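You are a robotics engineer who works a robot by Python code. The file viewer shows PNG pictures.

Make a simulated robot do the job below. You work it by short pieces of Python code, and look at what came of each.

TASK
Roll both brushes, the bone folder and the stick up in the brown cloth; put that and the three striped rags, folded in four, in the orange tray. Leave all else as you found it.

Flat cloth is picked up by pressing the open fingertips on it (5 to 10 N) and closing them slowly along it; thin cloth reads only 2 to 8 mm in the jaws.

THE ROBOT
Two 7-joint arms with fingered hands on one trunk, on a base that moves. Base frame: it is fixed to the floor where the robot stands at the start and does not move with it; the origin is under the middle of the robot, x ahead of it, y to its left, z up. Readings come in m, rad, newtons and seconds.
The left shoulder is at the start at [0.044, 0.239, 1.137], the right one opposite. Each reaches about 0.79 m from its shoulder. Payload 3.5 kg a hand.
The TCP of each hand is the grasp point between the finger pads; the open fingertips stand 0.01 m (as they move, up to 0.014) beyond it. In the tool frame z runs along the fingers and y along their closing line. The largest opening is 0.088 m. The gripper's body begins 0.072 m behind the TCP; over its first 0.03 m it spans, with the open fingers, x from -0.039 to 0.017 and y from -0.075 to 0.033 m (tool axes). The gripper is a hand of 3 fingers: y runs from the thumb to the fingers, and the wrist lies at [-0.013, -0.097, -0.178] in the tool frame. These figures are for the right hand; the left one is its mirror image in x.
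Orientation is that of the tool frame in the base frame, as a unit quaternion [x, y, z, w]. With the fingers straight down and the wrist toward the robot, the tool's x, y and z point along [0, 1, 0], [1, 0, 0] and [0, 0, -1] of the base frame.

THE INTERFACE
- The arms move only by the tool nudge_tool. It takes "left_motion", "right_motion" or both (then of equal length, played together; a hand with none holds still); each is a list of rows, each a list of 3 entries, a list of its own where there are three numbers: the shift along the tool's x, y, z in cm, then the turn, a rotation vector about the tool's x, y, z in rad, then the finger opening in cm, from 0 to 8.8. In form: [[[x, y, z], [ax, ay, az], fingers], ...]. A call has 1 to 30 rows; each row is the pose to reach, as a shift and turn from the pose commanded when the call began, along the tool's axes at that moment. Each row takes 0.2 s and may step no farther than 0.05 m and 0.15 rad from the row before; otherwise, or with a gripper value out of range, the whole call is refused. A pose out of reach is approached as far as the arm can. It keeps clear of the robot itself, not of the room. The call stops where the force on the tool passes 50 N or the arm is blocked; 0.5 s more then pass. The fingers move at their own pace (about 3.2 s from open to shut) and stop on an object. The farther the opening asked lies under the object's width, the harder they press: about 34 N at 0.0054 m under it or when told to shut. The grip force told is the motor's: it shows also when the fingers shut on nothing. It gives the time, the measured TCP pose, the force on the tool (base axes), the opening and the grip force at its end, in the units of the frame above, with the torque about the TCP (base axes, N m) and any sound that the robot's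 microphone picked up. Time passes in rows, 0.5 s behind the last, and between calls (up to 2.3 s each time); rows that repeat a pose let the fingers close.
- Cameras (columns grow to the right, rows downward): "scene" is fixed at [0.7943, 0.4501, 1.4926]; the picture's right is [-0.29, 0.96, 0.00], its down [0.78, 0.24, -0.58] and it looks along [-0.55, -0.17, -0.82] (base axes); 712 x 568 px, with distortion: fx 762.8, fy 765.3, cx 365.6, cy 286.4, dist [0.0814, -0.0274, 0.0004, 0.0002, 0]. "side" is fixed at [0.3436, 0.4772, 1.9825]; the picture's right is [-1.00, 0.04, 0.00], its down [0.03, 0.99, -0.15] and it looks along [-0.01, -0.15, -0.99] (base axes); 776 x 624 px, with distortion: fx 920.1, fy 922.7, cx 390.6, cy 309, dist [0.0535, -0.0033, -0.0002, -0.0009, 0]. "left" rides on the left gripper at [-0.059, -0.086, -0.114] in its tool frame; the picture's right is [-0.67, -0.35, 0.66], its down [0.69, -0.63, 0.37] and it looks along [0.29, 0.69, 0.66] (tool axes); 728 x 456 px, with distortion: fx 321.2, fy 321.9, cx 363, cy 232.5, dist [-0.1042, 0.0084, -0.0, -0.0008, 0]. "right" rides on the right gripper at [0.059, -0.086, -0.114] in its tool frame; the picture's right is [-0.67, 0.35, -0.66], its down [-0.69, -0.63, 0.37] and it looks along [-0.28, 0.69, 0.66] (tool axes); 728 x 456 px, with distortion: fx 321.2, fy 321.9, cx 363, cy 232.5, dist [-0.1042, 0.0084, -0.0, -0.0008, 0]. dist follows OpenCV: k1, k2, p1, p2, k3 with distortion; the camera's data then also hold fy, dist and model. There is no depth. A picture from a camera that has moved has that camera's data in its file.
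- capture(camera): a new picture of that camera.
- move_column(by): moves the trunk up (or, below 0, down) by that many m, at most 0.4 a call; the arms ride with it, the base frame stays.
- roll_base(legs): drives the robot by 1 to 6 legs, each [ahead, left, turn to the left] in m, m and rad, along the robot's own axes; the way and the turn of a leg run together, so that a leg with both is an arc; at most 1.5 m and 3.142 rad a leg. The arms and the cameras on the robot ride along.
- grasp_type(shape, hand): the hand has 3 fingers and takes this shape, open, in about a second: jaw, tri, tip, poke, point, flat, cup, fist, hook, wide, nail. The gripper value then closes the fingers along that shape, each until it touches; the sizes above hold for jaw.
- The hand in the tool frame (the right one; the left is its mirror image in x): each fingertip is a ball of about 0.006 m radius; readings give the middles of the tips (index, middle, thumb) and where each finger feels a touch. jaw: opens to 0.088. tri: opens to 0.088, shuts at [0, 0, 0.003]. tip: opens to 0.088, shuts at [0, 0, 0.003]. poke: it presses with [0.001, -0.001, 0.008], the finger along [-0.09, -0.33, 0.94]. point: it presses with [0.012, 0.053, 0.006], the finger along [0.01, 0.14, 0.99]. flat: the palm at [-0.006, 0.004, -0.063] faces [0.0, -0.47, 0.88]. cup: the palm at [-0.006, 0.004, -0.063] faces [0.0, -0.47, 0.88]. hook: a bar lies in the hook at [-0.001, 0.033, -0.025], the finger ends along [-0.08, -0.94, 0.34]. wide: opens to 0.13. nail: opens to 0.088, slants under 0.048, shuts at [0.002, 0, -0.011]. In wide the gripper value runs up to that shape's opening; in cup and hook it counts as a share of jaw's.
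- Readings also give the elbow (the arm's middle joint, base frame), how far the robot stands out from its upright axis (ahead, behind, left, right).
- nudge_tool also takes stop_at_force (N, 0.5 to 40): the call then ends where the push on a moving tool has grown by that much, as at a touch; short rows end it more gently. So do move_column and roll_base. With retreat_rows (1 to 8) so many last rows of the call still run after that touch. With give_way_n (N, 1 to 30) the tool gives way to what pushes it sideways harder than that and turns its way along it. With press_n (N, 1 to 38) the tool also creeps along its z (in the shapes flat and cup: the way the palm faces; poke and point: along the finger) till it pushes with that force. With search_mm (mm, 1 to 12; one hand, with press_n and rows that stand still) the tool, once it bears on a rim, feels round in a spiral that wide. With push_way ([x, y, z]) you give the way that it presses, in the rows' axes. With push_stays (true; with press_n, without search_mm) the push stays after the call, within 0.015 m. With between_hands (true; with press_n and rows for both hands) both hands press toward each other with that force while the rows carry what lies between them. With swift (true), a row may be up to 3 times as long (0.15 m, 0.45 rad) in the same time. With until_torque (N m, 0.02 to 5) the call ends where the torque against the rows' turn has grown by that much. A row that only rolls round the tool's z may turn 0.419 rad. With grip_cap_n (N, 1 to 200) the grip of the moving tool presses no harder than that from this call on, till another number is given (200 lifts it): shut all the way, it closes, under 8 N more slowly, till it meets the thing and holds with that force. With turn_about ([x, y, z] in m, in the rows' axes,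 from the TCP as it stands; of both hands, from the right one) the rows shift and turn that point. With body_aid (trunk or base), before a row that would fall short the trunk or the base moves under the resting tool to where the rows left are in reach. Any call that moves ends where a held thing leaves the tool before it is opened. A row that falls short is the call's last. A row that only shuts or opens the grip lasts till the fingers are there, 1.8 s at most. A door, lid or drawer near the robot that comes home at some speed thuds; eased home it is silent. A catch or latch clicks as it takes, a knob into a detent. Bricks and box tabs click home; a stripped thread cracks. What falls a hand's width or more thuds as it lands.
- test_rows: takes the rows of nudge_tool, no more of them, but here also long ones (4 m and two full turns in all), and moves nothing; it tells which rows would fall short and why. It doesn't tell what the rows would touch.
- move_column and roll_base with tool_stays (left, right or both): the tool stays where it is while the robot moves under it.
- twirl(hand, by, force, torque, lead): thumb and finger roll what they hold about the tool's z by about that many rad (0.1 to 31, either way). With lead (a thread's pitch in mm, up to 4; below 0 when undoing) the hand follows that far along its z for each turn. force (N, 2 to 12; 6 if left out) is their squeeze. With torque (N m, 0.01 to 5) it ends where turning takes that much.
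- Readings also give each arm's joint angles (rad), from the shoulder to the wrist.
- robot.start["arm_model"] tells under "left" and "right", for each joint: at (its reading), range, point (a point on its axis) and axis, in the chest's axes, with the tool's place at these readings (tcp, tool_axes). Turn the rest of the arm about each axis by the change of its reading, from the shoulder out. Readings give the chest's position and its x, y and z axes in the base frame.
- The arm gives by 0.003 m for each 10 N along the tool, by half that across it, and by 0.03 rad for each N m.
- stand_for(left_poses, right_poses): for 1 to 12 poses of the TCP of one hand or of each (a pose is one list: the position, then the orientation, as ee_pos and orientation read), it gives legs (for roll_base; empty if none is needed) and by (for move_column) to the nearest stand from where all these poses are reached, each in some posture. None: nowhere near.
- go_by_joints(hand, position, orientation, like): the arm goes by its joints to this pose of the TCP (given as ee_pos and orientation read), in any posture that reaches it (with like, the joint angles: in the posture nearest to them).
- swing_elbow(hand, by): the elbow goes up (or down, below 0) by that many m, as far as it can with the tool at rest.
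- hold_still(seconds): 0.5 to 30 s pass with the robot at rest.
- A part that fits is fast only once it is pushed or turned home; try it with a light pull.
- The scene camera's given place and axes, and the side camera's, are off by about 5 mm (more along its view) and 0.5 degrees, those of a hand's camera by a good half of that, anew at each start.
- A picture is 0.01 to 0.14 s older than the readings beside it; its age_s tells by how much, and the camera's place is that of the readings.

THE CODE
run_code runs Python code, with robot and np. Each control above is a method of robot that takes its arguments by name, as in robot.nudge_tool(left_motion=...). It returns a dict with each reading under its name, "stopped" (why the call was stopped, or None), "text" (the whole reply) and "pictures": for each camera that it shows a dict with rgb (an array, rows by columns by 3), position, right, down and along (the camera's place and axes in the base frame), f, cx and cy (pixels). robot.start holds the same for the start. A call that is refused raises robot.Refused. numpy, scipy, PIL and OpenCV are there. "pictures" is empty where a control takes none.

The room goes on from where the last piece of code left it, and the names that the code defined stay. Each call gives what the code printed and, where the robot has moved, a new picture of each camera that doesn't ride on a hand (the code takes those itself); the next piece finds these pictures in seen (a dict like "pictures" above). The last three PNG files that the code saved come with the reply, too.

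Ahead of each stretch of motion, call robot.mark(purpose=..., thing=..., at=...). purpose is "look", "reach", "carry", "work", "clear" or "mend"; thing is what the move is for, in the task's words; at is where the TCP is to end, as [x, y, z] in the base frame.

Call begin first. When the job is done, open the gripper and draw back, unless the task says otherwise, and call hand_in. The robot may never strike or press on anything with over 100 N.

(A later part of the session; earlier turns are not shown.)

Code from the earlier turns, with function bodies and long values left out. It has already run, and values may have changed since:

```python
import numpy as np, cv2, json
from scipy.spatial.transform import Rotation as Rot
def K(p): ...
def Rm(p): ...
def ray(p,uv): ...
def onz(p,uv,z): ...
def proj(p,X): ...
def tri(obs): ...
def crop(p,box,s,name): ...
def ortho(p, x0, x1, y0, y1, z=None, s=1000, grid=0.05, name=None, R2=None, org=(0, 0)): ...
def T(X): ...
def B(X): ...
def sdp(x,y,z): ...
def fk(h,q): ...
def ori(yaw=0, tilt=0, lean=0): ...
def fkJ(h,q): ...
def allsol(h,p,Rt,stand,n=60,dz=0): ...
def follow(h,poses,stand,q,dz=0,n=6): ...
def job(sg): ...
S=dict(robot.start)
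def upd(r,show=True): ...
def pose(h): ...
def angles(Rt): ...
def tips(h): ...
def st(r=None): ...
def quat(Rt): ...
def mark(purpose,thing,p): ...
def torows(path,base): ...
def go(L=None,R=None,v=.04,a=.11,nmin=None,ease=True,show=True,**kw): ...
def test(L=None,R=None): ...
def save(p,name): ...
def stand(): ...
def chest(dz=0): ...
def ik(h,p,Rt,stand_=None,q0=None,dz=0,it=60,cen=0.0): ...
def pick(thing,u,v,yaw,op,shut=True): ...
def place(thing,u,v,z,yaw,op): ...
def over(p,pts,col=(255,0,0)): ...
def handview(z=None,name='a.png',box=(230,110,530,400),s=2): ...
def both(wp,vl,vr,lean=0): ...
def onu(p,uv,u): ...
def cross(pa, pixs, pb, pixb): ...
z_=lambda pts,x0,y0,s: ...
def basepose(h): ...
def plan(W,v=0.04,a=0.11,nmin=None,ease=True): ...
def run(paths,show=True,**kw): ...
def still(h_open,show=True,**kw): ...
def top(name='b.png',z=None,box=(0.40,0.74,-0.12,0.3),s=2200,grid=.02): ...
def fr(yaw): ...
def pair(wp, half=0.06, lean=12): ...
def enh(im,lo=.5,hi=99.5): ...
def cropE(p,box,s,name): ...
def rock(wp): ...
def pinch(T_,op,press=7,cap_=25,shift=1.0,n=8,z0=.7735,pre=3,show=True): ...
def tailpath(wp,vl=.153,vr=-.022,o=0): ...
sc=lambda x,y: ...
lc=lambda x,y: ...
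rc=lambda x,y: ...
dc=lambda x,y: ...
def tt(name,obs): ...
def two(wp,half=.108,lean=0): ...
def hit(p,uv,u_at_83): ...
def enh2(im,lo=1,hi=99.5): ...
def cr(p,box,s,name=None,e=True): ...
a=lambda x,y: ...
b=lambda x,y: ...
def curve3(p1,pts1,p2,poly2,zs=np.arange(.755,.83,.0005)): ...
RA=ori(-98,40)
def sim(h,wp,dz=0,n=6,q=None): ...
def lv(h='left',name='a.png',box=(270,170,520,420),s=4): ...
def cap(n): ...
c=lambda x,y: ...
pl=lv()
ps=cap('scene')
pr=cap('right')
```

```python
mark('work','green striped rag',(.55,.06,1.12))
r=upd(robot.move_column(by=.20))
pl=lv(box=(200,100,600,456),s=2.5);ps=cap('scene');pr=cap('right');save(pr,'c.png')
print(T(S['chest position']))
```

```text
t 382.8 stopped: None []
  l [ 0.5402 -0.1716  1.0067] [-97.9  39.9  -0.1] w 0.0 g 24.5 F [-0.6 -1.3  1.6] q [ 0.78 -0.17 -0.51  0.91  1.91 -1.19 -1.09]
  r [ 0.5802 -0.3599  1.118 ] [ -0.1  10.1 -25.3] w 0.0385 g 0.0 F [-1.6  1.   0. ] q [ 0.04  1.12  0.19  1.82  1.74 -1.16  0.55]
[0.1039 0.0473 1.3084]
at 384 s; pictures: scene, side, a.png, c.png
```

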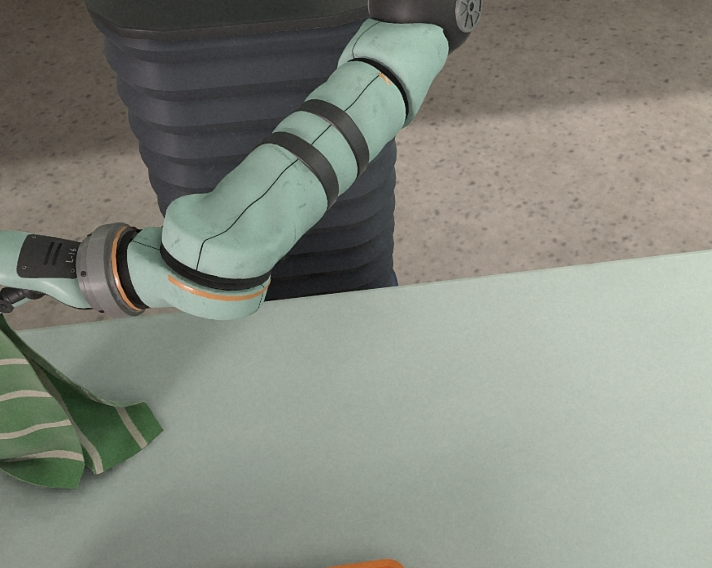

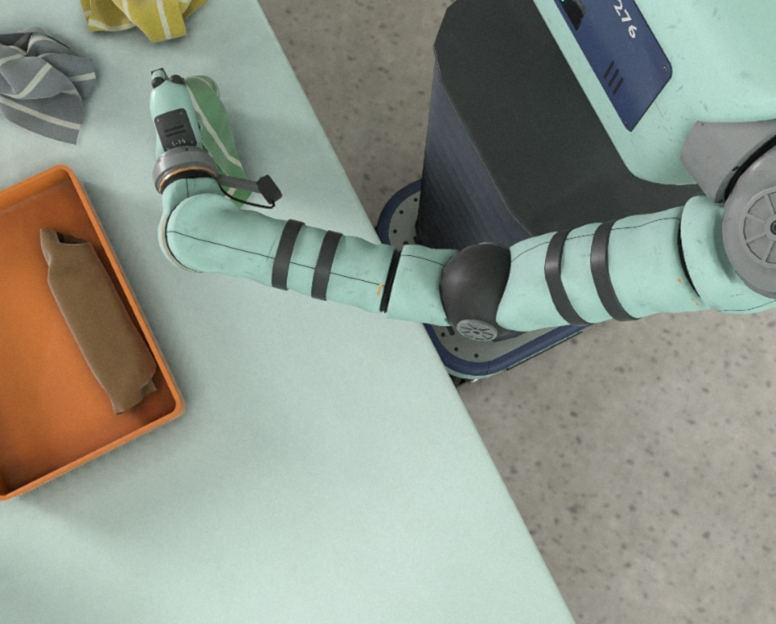

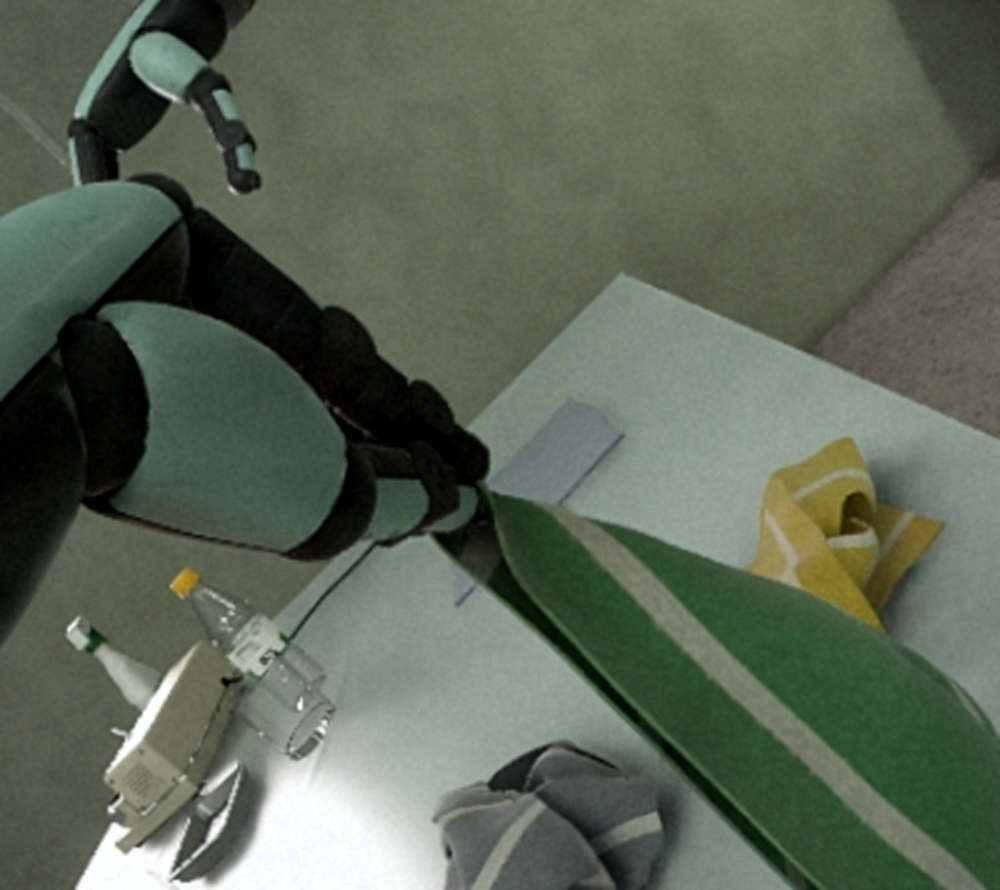

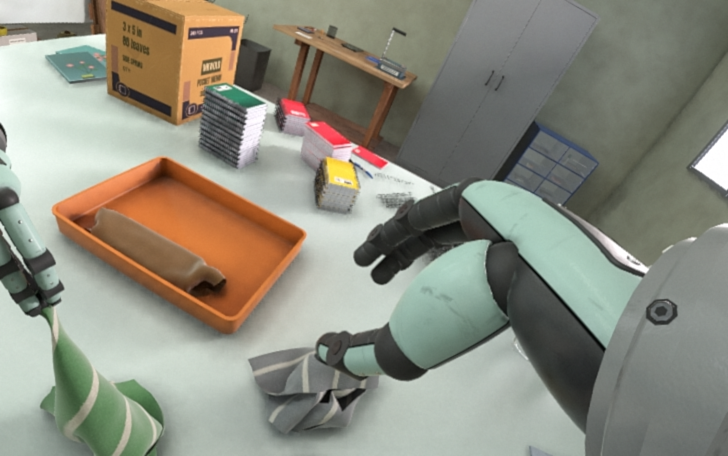

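```python
PL2=pl;PR2=pr
L=[([.545,-.09,1.075],ori(-70,35),0),([.555,.03,1.11],ori(-25,25),0),([.56,.10,1.11],ori(0,20),0)]
R=[([.575,-.34,1.06],ori(0,8,-38),.04),([.56,-.25,.97],ori(0,4,-55),.04),([.55,-.14,.92],ori(0,0,-65),.04)]
r=test(L=L,R=R);sim('left',L);sim('right',R)
if 'every row' in r['text']:
    go(L=L,R=R,v=.03,a=.11)
    upd(robot.hold_still(seconds=.5),False)
    ps=cap('scene');pd=cap('side');pl=cap('left');pr=cap('right');save(pl,'a.png');save(pr,'b.png');cr(ps,(200,150,480,450),4,'c.png')
```

```text
every row is in reach
left fingertips at the last pose, as now bent (base frame): [[0.468, 0.322, 1.108], [0.463, 0.335, 1.107], [0.462, 0.326, 1.106]]
right fingertips at the last pose, as now bent (base frame): [[0.58, 0.119, 0.923], [0.582, 0.113, 0.911], [0.534, 0.094, 0.919]]
l [ 0.545 -0.09   1.075] [-70.  35.  -0.] [ 0.57  0.15 -0.66  1.74  1.12 -0.94 -0.1 ] 0.0 [0.33 0.3  1.07]
l [0.555 0.03  1.11 ] [-25.  25.  -0.] [ 0.36 -0.   -0.55  2.16  0.42 -1.66  0.78] 0.0 [0.27 0.26 1.03]
l [0.56 0.1  1.11] [ 0. 20. -0.] [ 0.34 -0.09 -0.51  2.2   0.22 -1.99  1.07] 0.0 [0.26 0.24 1.03]
r [ 0.575 -0.34   1.06 ] [ -0.   8. -38.] [ 0.04  0.94  0.16  1.69  1.88 -1.15  0.38] 0.0 [ 0.18 -0.44  1.13]
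r [ 0.56 -0.25  0.97] [  0.   4. -55.] [ 0.01  0.63  0.07  1.58  1.92 -1.11  0.25] 0.0 [ 0.17 -0.37  1.06]
r [ 0.55 -0.14  0.92] [  0.  -0. -65.] [ 0.01  0.38 -0.04  1.53  1.82 -1.02  0.22] 0.0 [ 0.17 -0.3   1.03]
t 388.4 stopped: None []
  l [0.5595 0.101  1.1103] [-0.1 20.1  0.2] w 0.0 g 24.8 F [-0.5 -3.1  1.6] q [ 0.53  0.2  -0.67  2.21  0.54 -2.2   1.54]
  r [ 0.5496 -0.1405  0.9205] [ -0.   -0.  -64.6] w 0.0385 g 0.0 F [ 0.2 -3.1  0.5] q [ 0.    0.44 -0.1   1.54  1.85 -0.96  0.21]
at 391 s; pictures: scene, side, a.png, b.png, c.png
```

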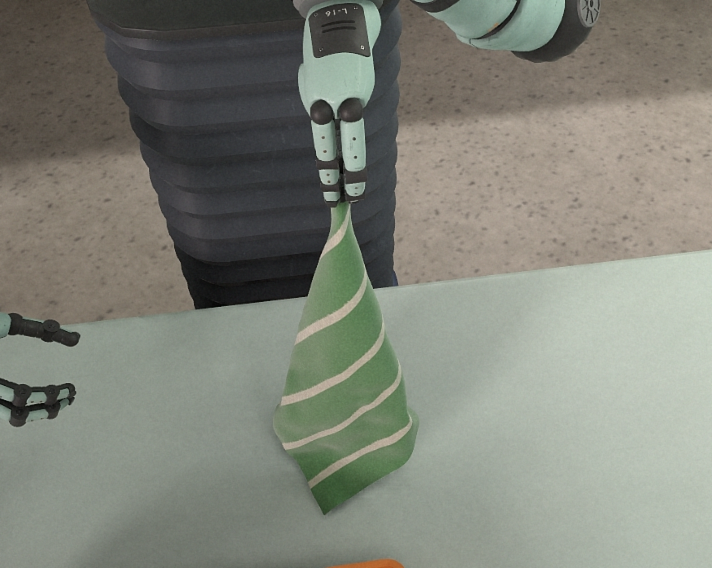

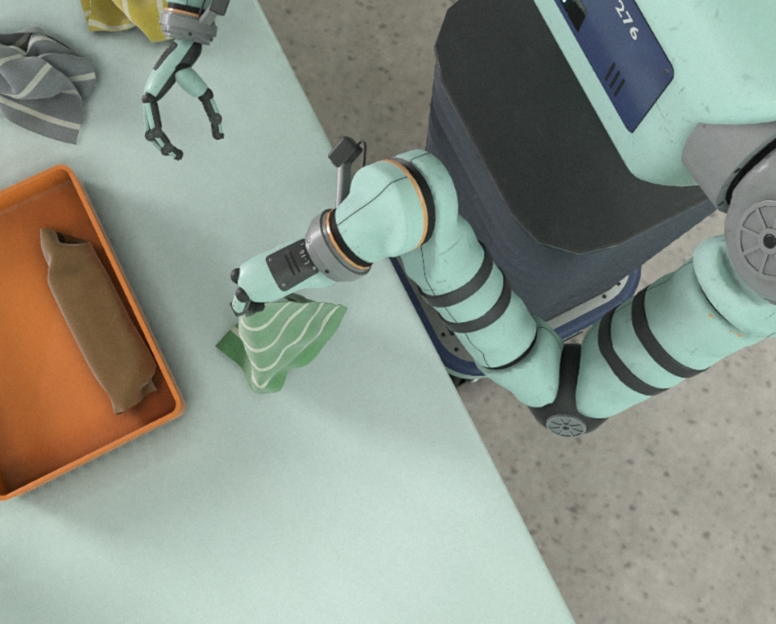

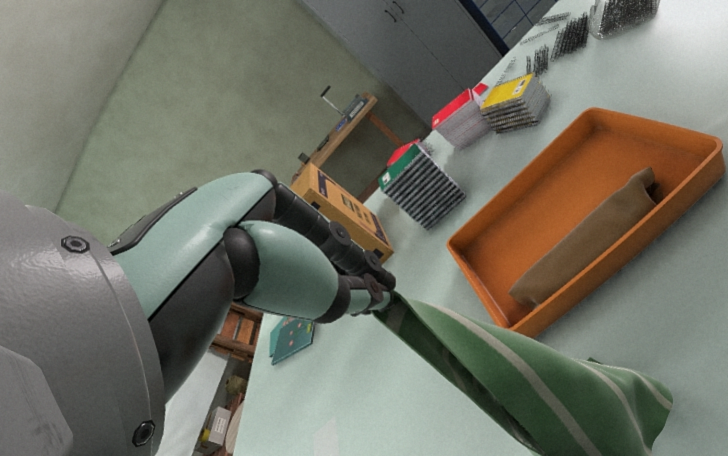

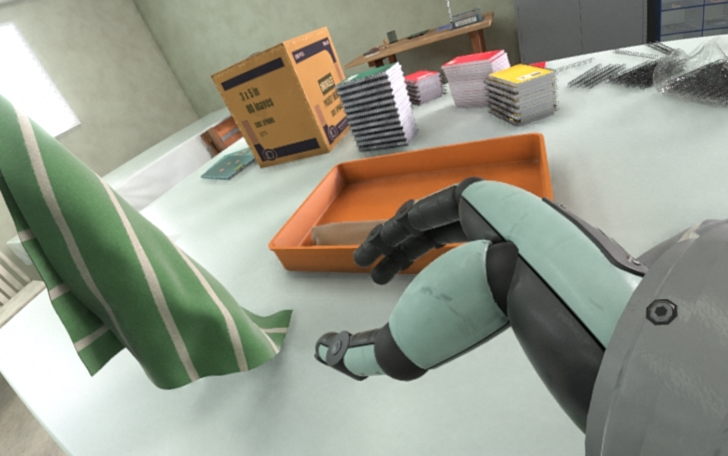

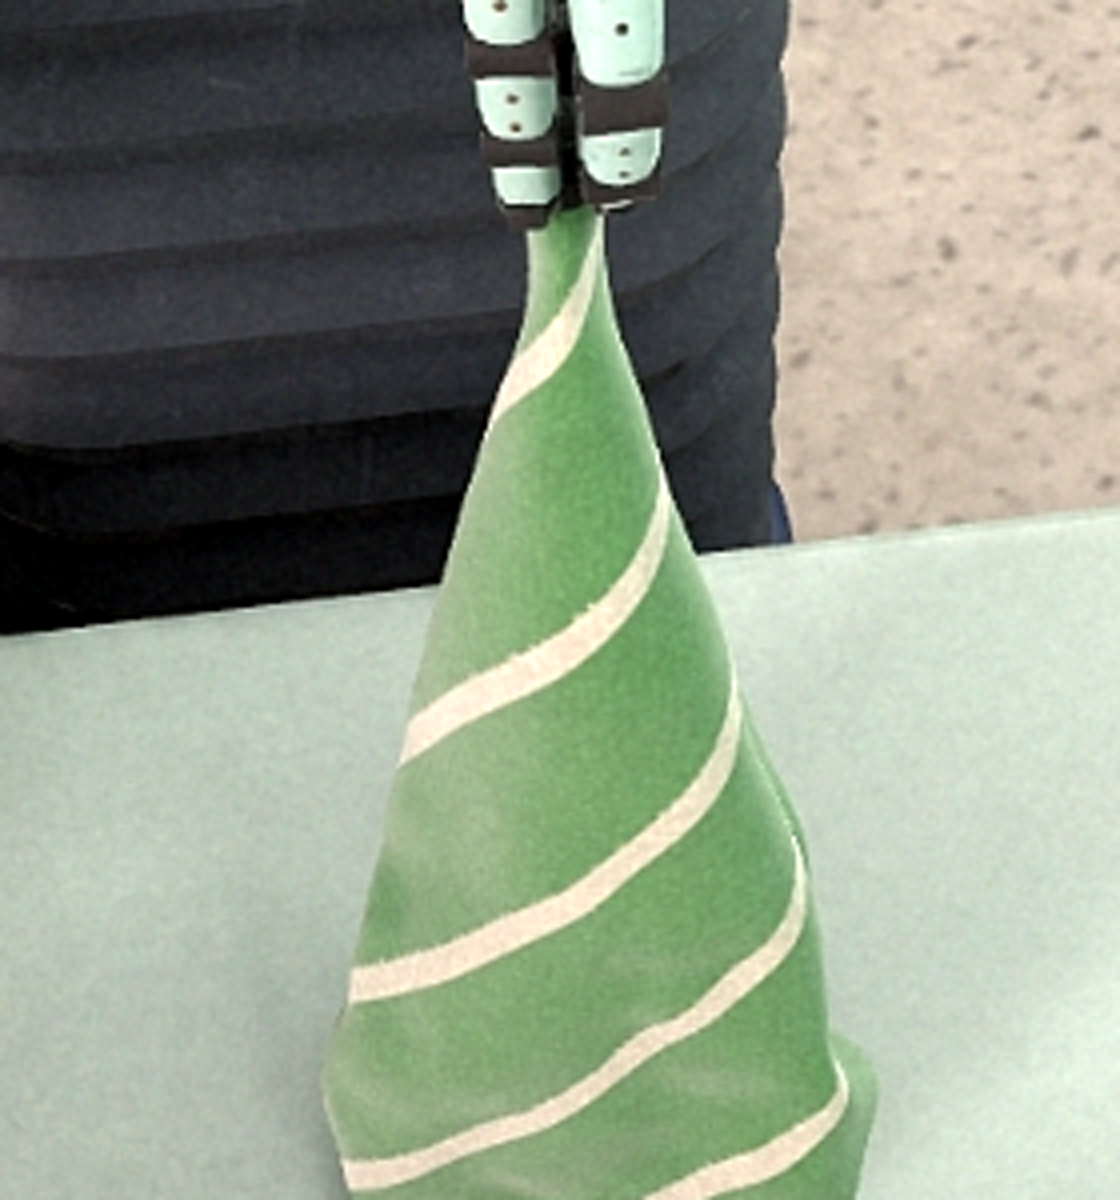

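```python
tt('D',[(pd,(346.5,307)),(pr,(92,376))]);tt('C',[(pd,(216,346)),(pr,(293,310)),(ps,(324,514))])
L=[([.56,.10,1.145],ori(30,10,12),0),([.56,.10,1.15],ori(80,-15,25),0)]
L2=[([.54,.18,1.06],ori(85,-15,25),0),([.66,.18,.90],ori(85,-10,25),0),([.53,.18,.78],ori(85,-10,25),0)]
r=test(L=L+L2);sim('left',L+L2)
```

```text
D [0.4791 0.1097 0.8716] [array([-0.7,  0.3]), array([-0.9,  0.9])]
C [0.6537 0.0605 0.7585] [array([0.1, 0. ]), array([-2.7,  0.9]), array([-2.3,  3.2])]
left hand would fall short: row 2, 3 (row 2: the arm would meet the robot's body; short by 0.004 m and 0.855 rad; another posture of the arm reaches the last pose; with body_aid the robot looks for a place from which the rows are in reach)
left fingertips at the last pose, as now bent (base frame): [[0.413, 0.388, 0.78], [0.401, 0.381, 0.774], [0.409, 0.382, 0.778]]
l [0.56  0.1   1.145] [30. 10. 12.] [ 0.52 -0.27 -0.42  2.09  0.3  -2.51  1.73] 0.0 [0.29 0.18 1.06]
l [0.56 0.1  1.15] [ 80. -15.  25.] [ 0.53 -0.35 -0.32  1.97  0.47 -2.81  2.86] 0.0429 [0.29 0.16 1.07]
l [0.54 0.18 1.06] [ 85. -15.  25.] [ 0.3  -0.33 -0.24  2.08  0.31 -2.68  2.68] 0.0 [0.24 0.18 1.04]
l [0.66 0.18 0.9 ] [ 85. -10.  25.] [ 0.51 -0.1  -0.25  1.25  0.06 -1.85  2.64] 0.0 [0.3  0.23 1.06]
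l [0.53 0.18 0.78] [ 85. -10.  25.] [ 0.07 -0.13 -0.39  1.35 -0.25 -1.56  2.67] 0.0 [0.18 0.24 1.01]
at 391 s; pictures: scene, side
```

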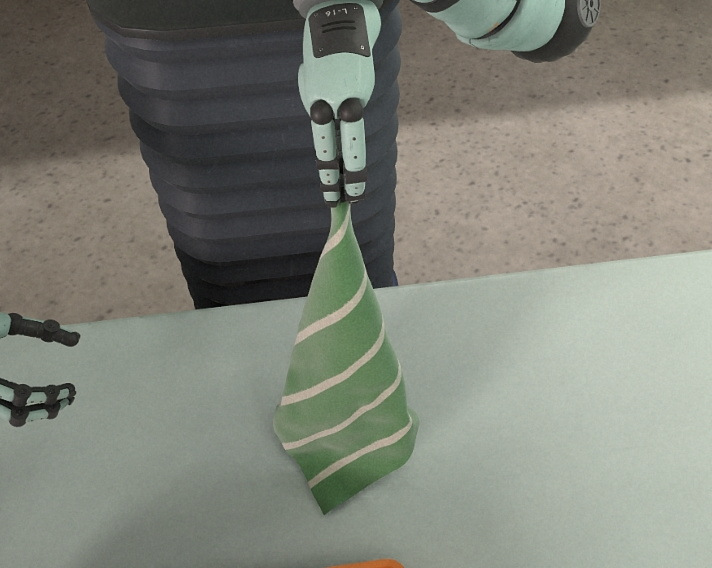

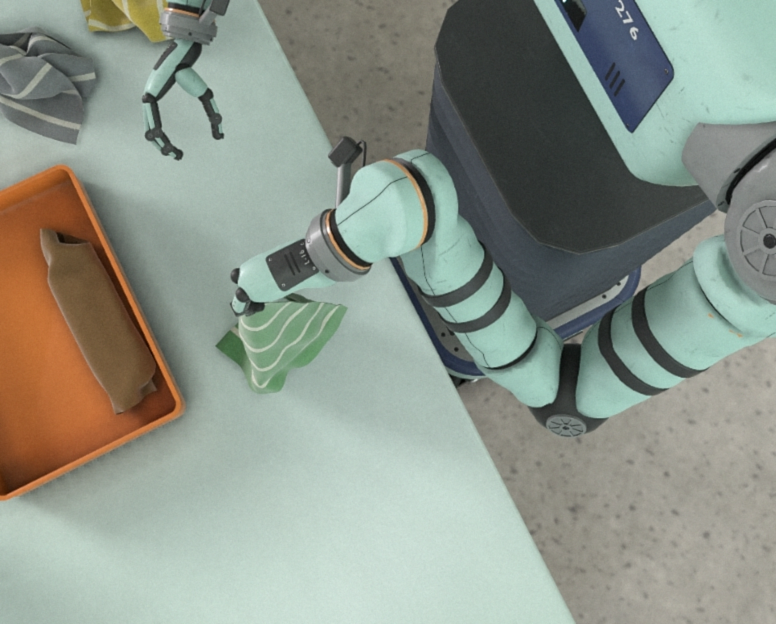

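```python
def orf(yaw,tilt=0,fwd=0,side=0):
    # hand at yaw/tilt, then the whole swung so the fingers point ahead (fwd) or to the right (side), degrees
    return Rot.from_euler('x',-side,degrees=True).as_matrix()@Rot.from_euler('y',-fwd,degrees=True).as_matrix()@ori(yaw,tilt)
L=[([.545,.11,1.145],orf(-50,0,22,5),0),([.53,.12,1.15],orf(-110,0,25,10),0),([.52,.12,1.15],orf(-165,0,35,15),0),([.515,.12,1.15],orf(-215,0,42,15),0)]
L2=[([.58,.18,1.06],orf(-160,0,25,25),0),([.50,.18,.90],orf(-140,0,10,20),0),([.61,.18,.78],orf(-140,-10,10,15),0)]
r=test(L=L+L2);sl=sim('left',L+L2)
Rr=[([.60,-.05,.93],ori(35,0,-65),.04),([.57,.07,.925],ori(40,0,-65),.04),([.58,-.07,1.06],ori(0,15,-30),0),([.50,-.07,.90],ori(0,0,-20),0),([.61,-.07,.78],ori(-10,-15,-15),0)]
r=test(R=Rr);sr=sim('right',Rr)
```

```text
left hand would fall short: row 4, 5 (row 4: the arm would meet the robot's body; short by 0.002 m and 1.798 rad; another posture of the arm reaches the last pose; with body_aid the robot looks for a place from which the rows are in reach)
left fingertips at the last pose, as now bent (base frame): [[0.475, 0.422, 0.776], [0.488, 0.417, 0.78], [0.481, 0.423, 0.778]]
l [0.545 0.11  1.145] [-51.  18. -14.] [ 0.68  0.69 -0.6   2.31  1.07 -1.55  0.78] 0.0 [0.35 0.44 1.14]
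l [0.53 0.12 1.15] [-108.    1.  -27.] [ 0.88  0.89 -0.66  2.1   1.87 -1.36 -0.47] 0.0 [0.37 0.48 1.22]
l [0.52 0.12 1.15] [-154.  -28.  -26.] [ 1.12  0.85 -0.85  2.05  2.13 -1.75 -1.04] 0.0 [0.41 0.45 1.26]
l [0.515 0.12  1.15 ] [146. -43.  12.] [ 1.49  0.76 -1.24  2.11  2.16 -2.06 -1.26] 0.0 [0.44 0.39 1.34]
l [0.58 0.18 1.06] [-151.  -12.  -33.] [ 0.93  0.9  -0.88  1.64  2.3  -1.56 -1.67] 0.0 [0.38 0.47 1.22]
l [0.5  0.18 0.9 ] [-139.    5.  -22.] [ 0.62  0.75 -0.91  1.49  2.22 -1.46 -1.64] 0.0 [0.33 0.46 1.13]
l [0.61 0.18 0.78] [-136.   -7.  -18.] [ 0.91  0.15 -0.79  0.19  1.97 -1.41 -2.24] 0.0027 [0.4  0.27 1.14]
every row is in reach
right fingertips at the last pose, as now bent (base frame): [[0.606, 0.204, 0.771], [0.608, 0.191, 0.767], [0.558, 0.187, 0.784]]
r [ 0.6  -0.05  0.93] [ 35.  -0. -65.] [ 0.61  0.3  -0.22  0.79  2.17 -1.59  0.03] 0.0 [ 0.34 -0.26  1.09]
r [0.57  0.07  0.925] [ 40.  -0. -65.] [ 0.6   0.1  -0.26  0.85  1.96 -1.46  0.05] 0.0 [ 0.34 -0.19  1.07]
r [ 0.58 -0.07  1.06] [  0.  15. -30.] [ 0.21  0.39 -0.27  2.15  0.8  -1.34  1.07] 0.0 [ 0.23 -0.3   1.04]
r [ 0.5  -0.07  0.9 ] [  0.  -0. -20.] [-0.02  0.36 -0.45  2.01  0.58 -1.29  1.05] 0.0 [ 0.16 -0.29  1.02]
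r [ 0.61 -0.07  0.78] [-10. -15. -15.] [ 0.44  0.19 -0.46  1.09  0.6  -1.1   1.04] 0.0 [ 0.3  -0.22  1.05]
at 391 s; pictures: scene, side
```

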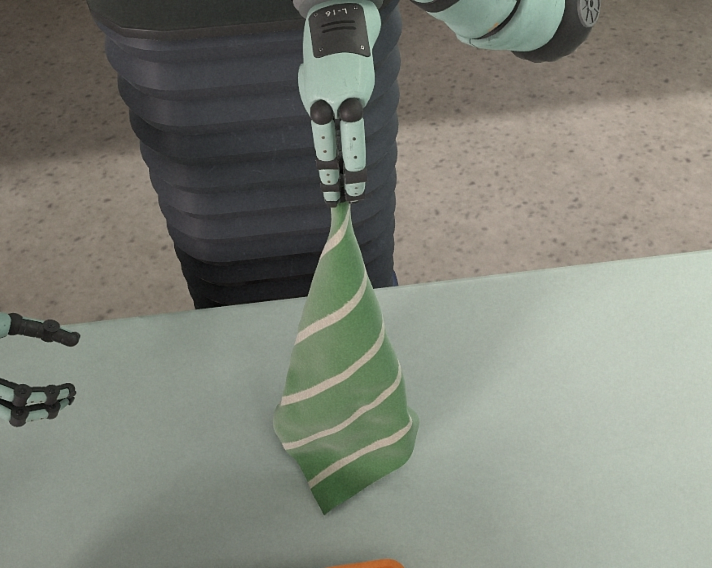

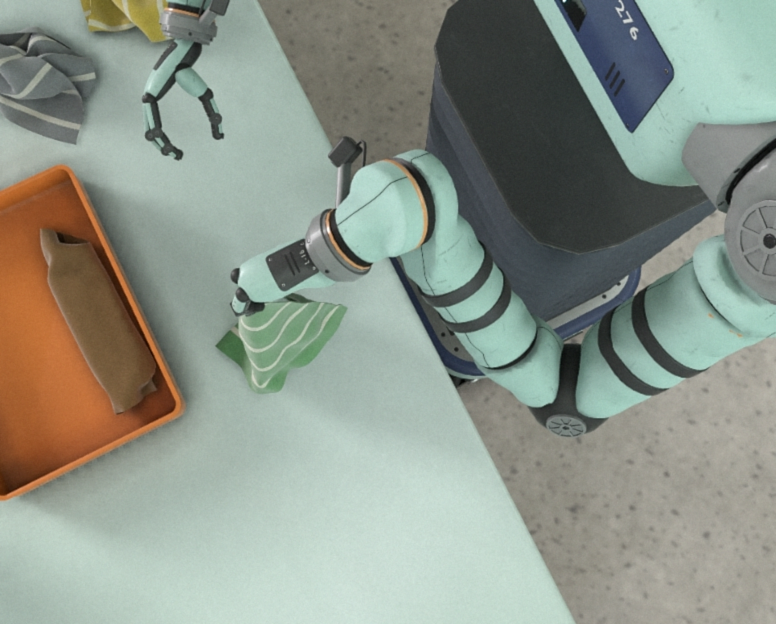

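```python
def torows(path,base):
    p0_,Rb=base;out=[];prev=np.zeros(3)
    for p,Rt,o in path:
        w=Rot.from_matrix(Rb.T@Rt).as_rotvec();n=np.linalg.norm(w)
        if n>1.5:
            w2=w*(1-2*np.pi/n)
            if np.linalg.norm(w2-prev)<np.linalg.norm(w-prev):w=w2
        prev=w;out.append([(100*Rb.T@(p-p0_)).round(4).tolist(),w.round(5).tolist(),round(float(o)*100,3)])
    return out
L=[([.548,.11,1.148],orf(-50,0,22,5),0),([.535,.12,1.155],orf(-105,0,24,10),0),([.52,.12,1.155],orf(-158,0,30,14),0),([.512,.12,1.155],orf(-205,0,34,15),0)]
L2=[([.58,.18,1.06],orf(-160,0,25,25),0),([.48,.18,.90],orf(-140,0,10,20),0),([.58,.18,.78],orf(-140,-10,15,15),0)]
r=test(L=L+L2)
R=[([.56,-.135,.925],ori(5,0,-65),.04),([.58,-.12,.93],ori(14,0,-64),.04),([.60,-.10,.935],ori(24,0,-63),.04),([.62,-.07,.94],ori(32,0,-62),.04)]
r2=test(L=L,R=R)
if 'every row' in r['text'] and 'every row' in r2['text']:
    go(L=L,R=R,v=.03,a=.115)
    upd(robot.hold_still(seconds=1),False)
    ps=cap('scene');pd=cap('side');pl=cap('left');pr=cap('right');save(pl,'a.png');save(pr,'b.png');cr(ps,(200,150,480,500),3,'c.png')
```

```text
every row is in reach
left fingertips at the last pose, as now bent (base frame): [[0.448, 0.409, 0.775], [0.461, 0.405, 0.781], [0.454, 0.411, 0.778]]
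every row is in reach
left fingertips at the last pose, as now bent (base frame): [[0.416, 0.33, 1.153], [0.418, 0.315, 1.154], [0.42, 0.324, 1.155]]
right fingertips at the last pose, as now bent (base frame): [[0.602, 0.221, 0.943], [0.608, 0.218, 0.93], [0.576, 0.176, 0.939]]
t 398.2 stopped: None []
  l [0.5124 0.1204 1.1551] [160.  -36.9  -0.3] w 0.0 g 25.2 F [ 1.4 -1.3  1.2] q [ 1.31  0.71 -0.99  2.03  2.36 -2.26 -1.14]
  r [ 0.6203 -0.07    0.9397] [ 31.8   0.2 -62.1] w 0.0385 g 0.1 F [ 1.7 -0.9 -1.4] q [ 0.61  0.37 -0.26  0.83  2.18 -1.51  0.03]
at 402 s; pictures: scene, side, a.png, b.png, c.png
```

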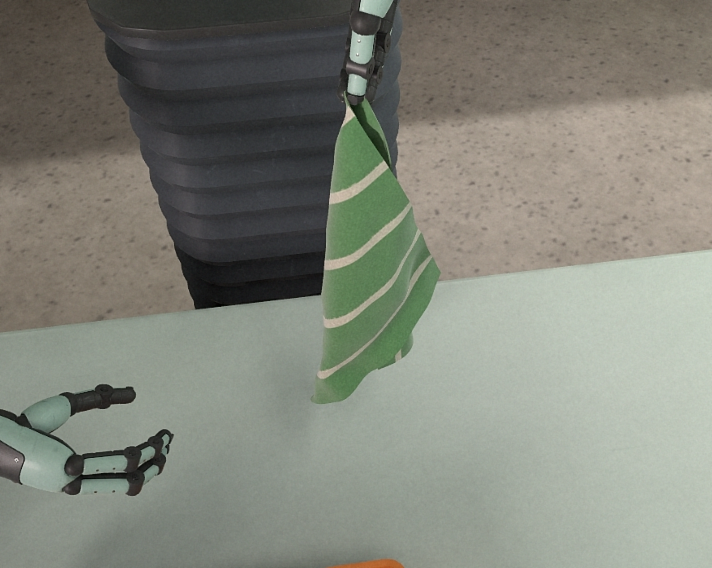

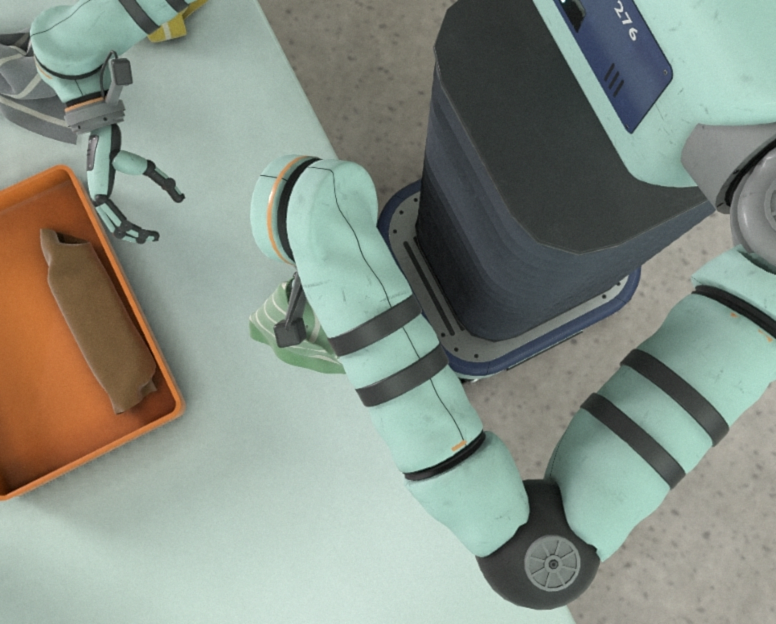

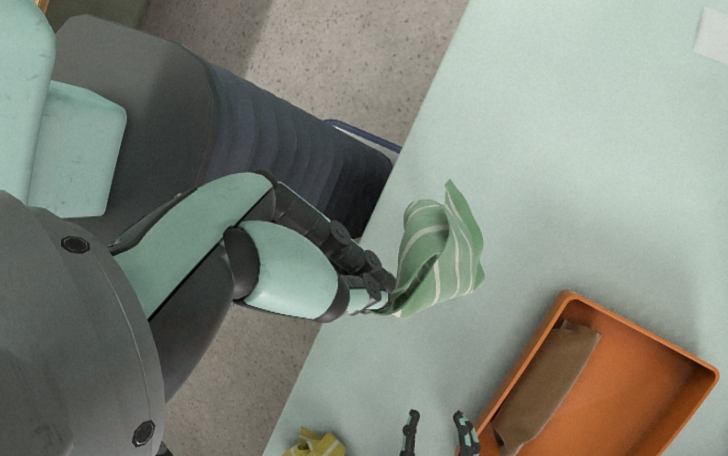

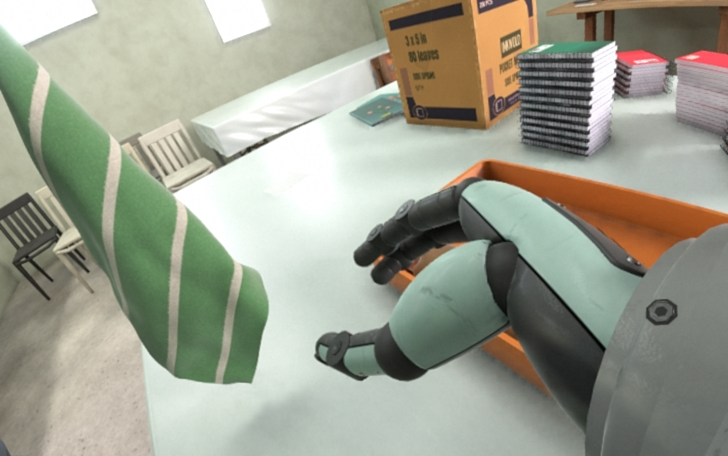

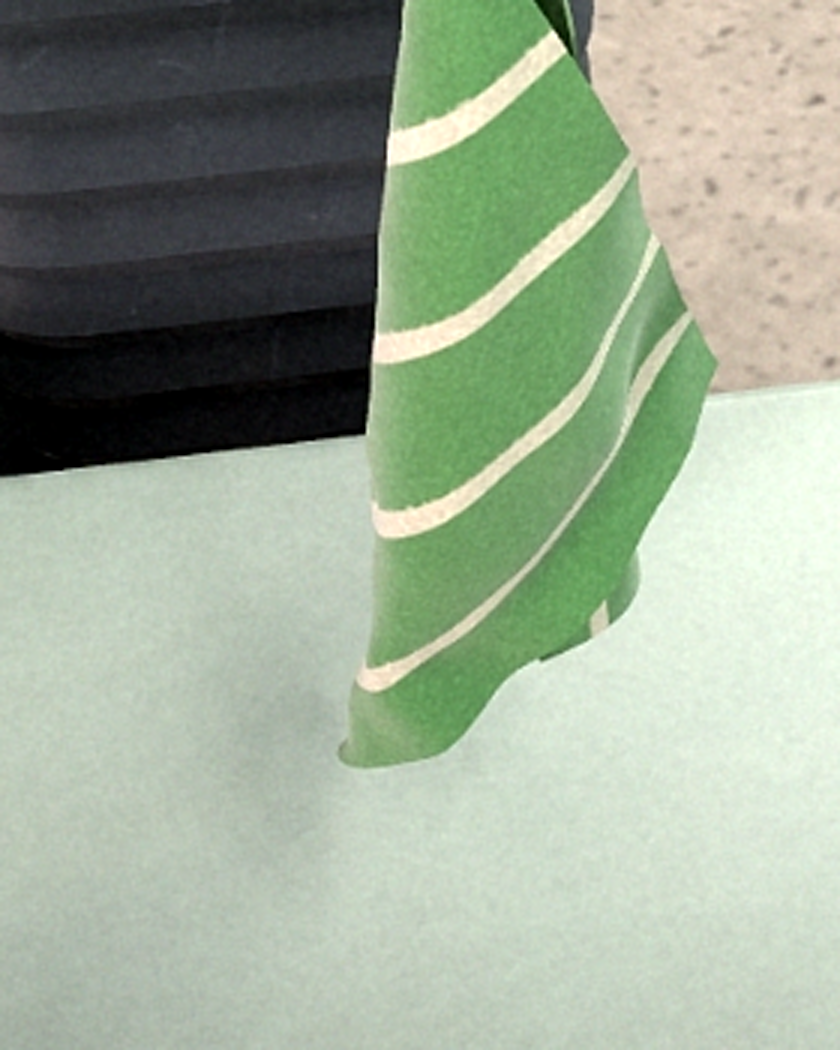

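```python
ps2=cap('scene');pl2=cap('left');pr2=cap('right')
print(np.abs(ps2['rgb'][250:420,300:460].astype(int)-ps['rgb'][250:420,300:460]).mean())
cr(ps2,(310,50,410,190),7,'a.png');cr(pl2,(350,160,510,340),6,'b.png')
tt('D',[(ps,(439,272)),(pl,(448,179.5))])
tt('C?',[(ps,(313,401)),(pr,(252,382))])
```

```text
5.074987745098039
D [0.4991 0.1916 0.9246] [array([-1.6, -0.2]), array([ 0.9, -1. ])]
C? [0.5397 0.0658 0.7919] [array([ 1. , -6.5]), array([ 6.8, -1. ])]
at 402 s; pictures: a.png, b.png
```

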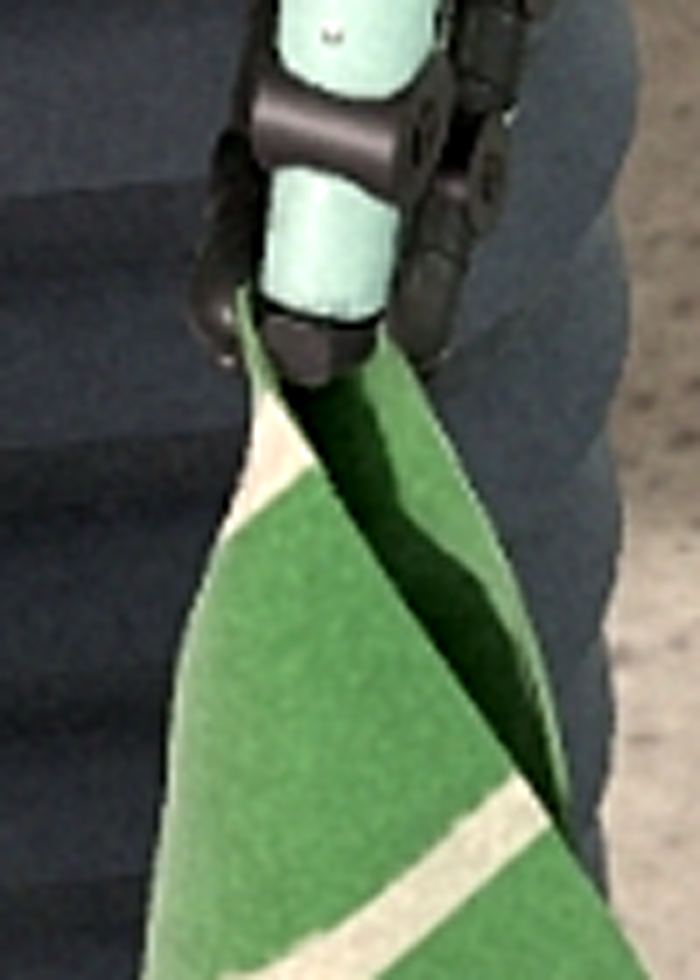

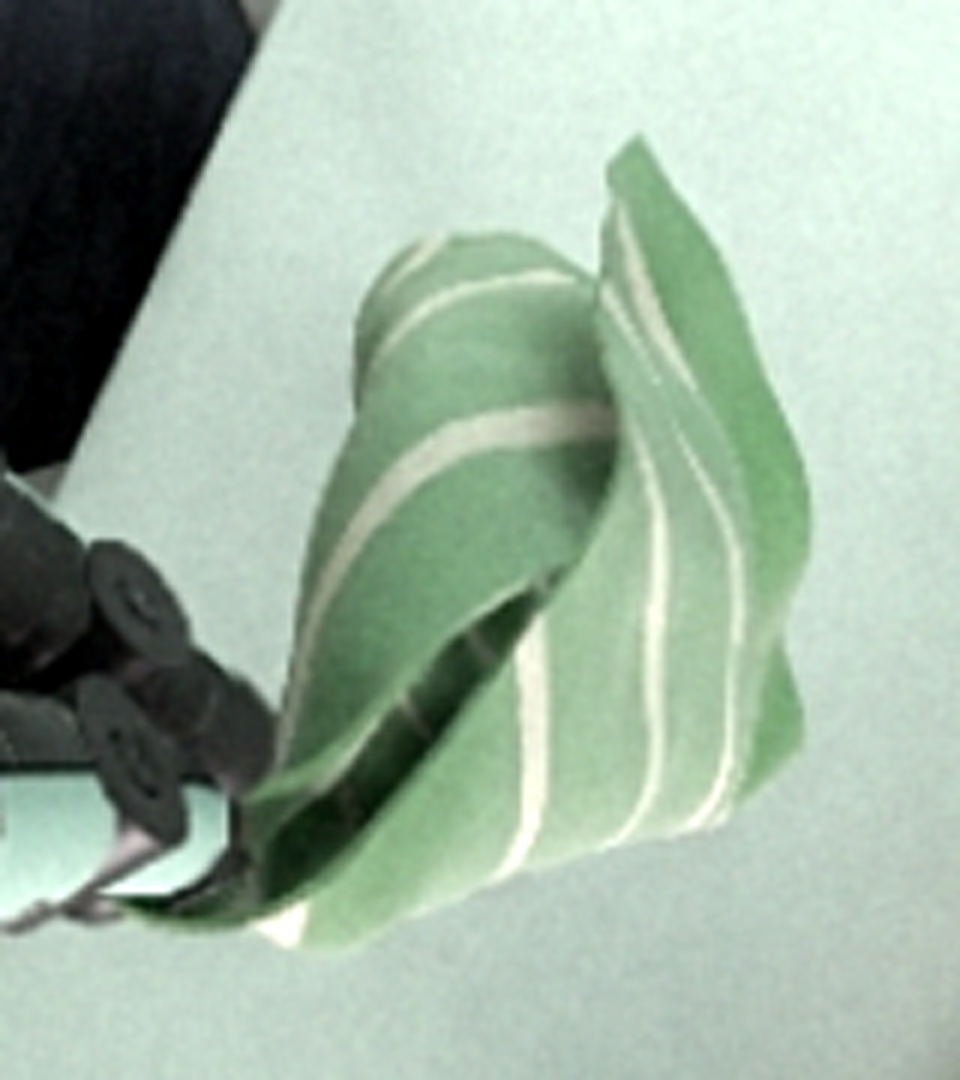

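```python
upd(robot.hold_still(seconds=1),False)
ps=cap('scene');pl=cap('left');cr(pl,(350,160,510,340),5,'b.png')
for k in ((-205,0,10,5),(-205,0,0,0),(-225,0,10,0),(-240,0,15,-5),(-260,0,20,0)):
    L=[([.50,.14,1.15],orf(*k),0)];print(k);r=test(L=L);sim('left',L)
```

```text
(-205, 0, 10, 5)
every row is in reach
left fingertips at the last pose, as now bent (base frame): [[0.396, 0.342, 1.147], [0.397, 0.327, 1.147], [0.399, 0.335, 1.148]]
l [0.5  0.14 1.15] [155. -11.  -0.] [ 1.62  0.73 -1.4   1.72  2.81 -2.16 -1.5 ] 0.0 [0.45 0.37 1.37]
(-205, 0, 0, 0)
left hand would fall short: row 1 (row 1: joint 5 at its end (1 is at the shoulder); short by 0.006 m and 0.175 rad; another posture of the arm reaches the last pose; with body_aid the robot looks for a place from which the rows are in reach)
left fingertips at the last pose, as now bent (base frame): [[0.396, 0.342, 1.147], [0.397, 0.327, 1.147], [0.399, 0.335, 1.147]]
l [0.5  0.14 1.15] [155.  -0.  -0.] [ 1.55  0.75 -1.35  1.64  2.81 -2.27 -1.46] 0.0642 [0.44 0.37 1.41]
(-225, 0, 10, 0)
every row is in reach
left fingertips at the last pose, as now bent (base frame): [[0.398, 0.342, 1.148], [0.394, 0.328, 1.146], [0.399, 0.335, 1.147]]
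l [0.5  0.14 1.15] [135.  -7.   7.] [ 1.81  0.63 -1.63  1.72  2.81 -2.19 -1.75] 0.0 [0.45 0.33 1.42]
(-240, 0, 15, -5)
every row is in reach
left fingertips at the last pose, as now bent (base frame): [[0.4, 0.342, 1.149], [0.392, 0.329, 1.145], [0.398, 0.334, 1.147]]
l [0.5  0.14 1.15] [119.  -3.  16.] [ 1.83  0.55 -1.64  1.8   2.76 -2.35 -1.7 ] 0.0 [0.45 0.3  1.42]
(-260, 0, 20, 0)
every row is in reach
left fingertips at the last pose, as now bent (base frame): [[0.401, 0.34, 1.149], [0.39, 0.331, 1.144], [0.398, 0.334, 1.147]]
l [0.5  0.14 1.15] [99. -3. 20.] [ 1.82  0.58 -1.6   1.99  2.55 -2.38 -1.81] 0.0 [0.45 0.31 1.41]
at 403 s; pictures: scene, side, b.png
```

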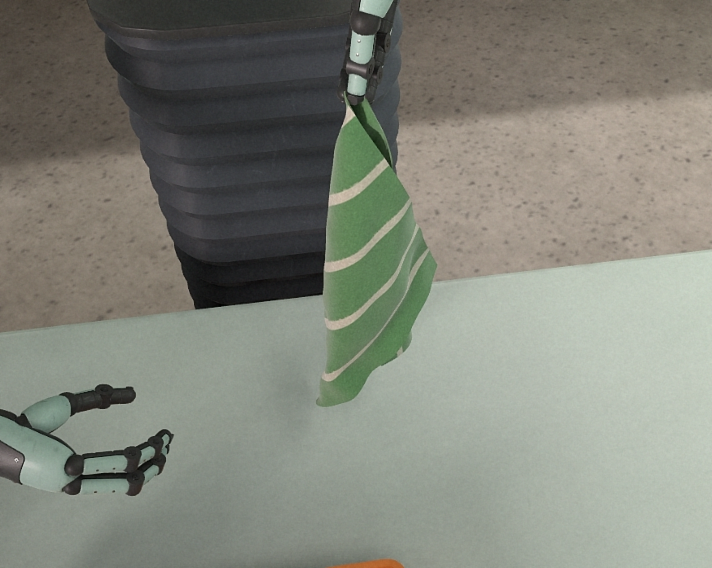

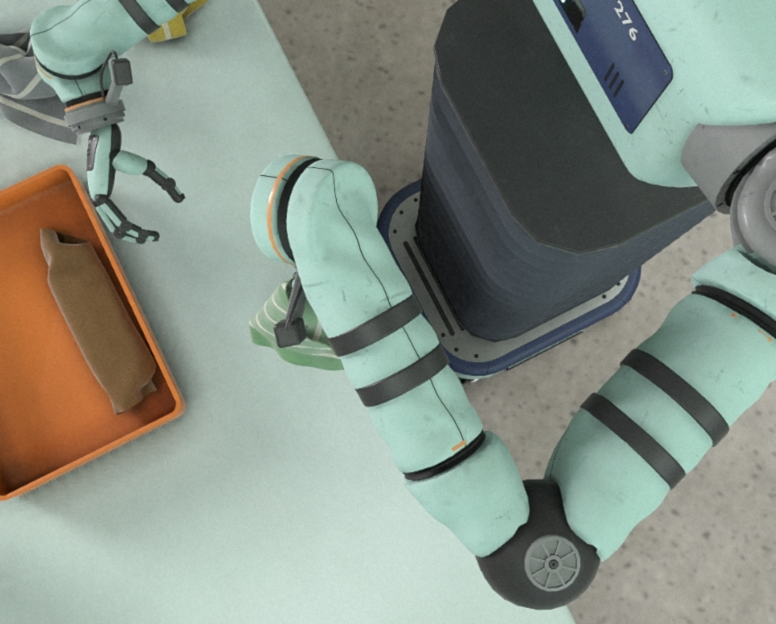

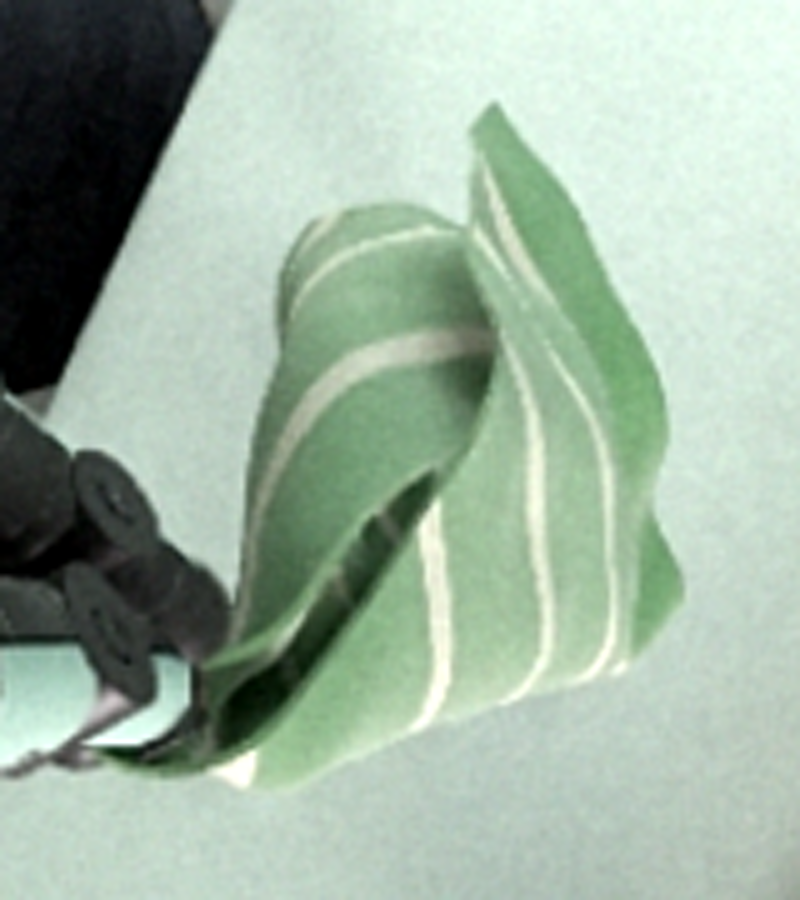

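```python
L=[([.505,.125,1.155],orf(-222,0,18,2),0),([.50,.13,1.155],orf(-243,0,13,-10),0)]
r=test(L=L);sim('left',L)
if 'every row' in r['text']:
    go(L=L,v=.03,a=.10)
    upd(robot.hold_still(seconds=1.5),False)
    ps=cap('scene');pd=cap('side');pl=cap('left');pr=cap('right');save(pl,'a.png');save(pr,'b.png');cr(ps,(200,50,480,450),2.5,'c.png')
```

```text
every row is in reach
left fingertips at the last pose, as now bent (base frame): [[0.404, 0.332, 1.154], [0.395, 0.321, 1.15], [0.402, 0.325, 1.152]]
l [0.505 0.125 1.155] [137. -15.  11.] [ 1.71  0.63 -1.46  1.78  2.7  -2.25 -1.53] 0.0 [0.45 0.34 1.39]
l [0.5   0.13  1.155] [116.   3.  16.] [ 2.02  0.43 -1.84  1.71  2.81 -2.21 -1.92] 0.0 [0.44 0.25 1.45]
t 406.0 stopped: None []
  l [0.5001 0.129  1.1556] [116.    3.2  16.1] w 0.0 g 25.4 F [ 0.1 -1.5  0.4] q [ 1.96  0.44 -1.75  1.72  2.85 -2.35 -1.79]
  r [ 0.6205 -0.0705  0.9396] [ 31.7   0.2 -62. ] w 0.0385 g 0.1 F [ 0.6 -1.1 -1. ] q [ 0.61  0.38 -0.26  0.84  2.18 -1.51  0.03]
at 411 s; pictures: scene, side, a.png, b.png, c.png
```

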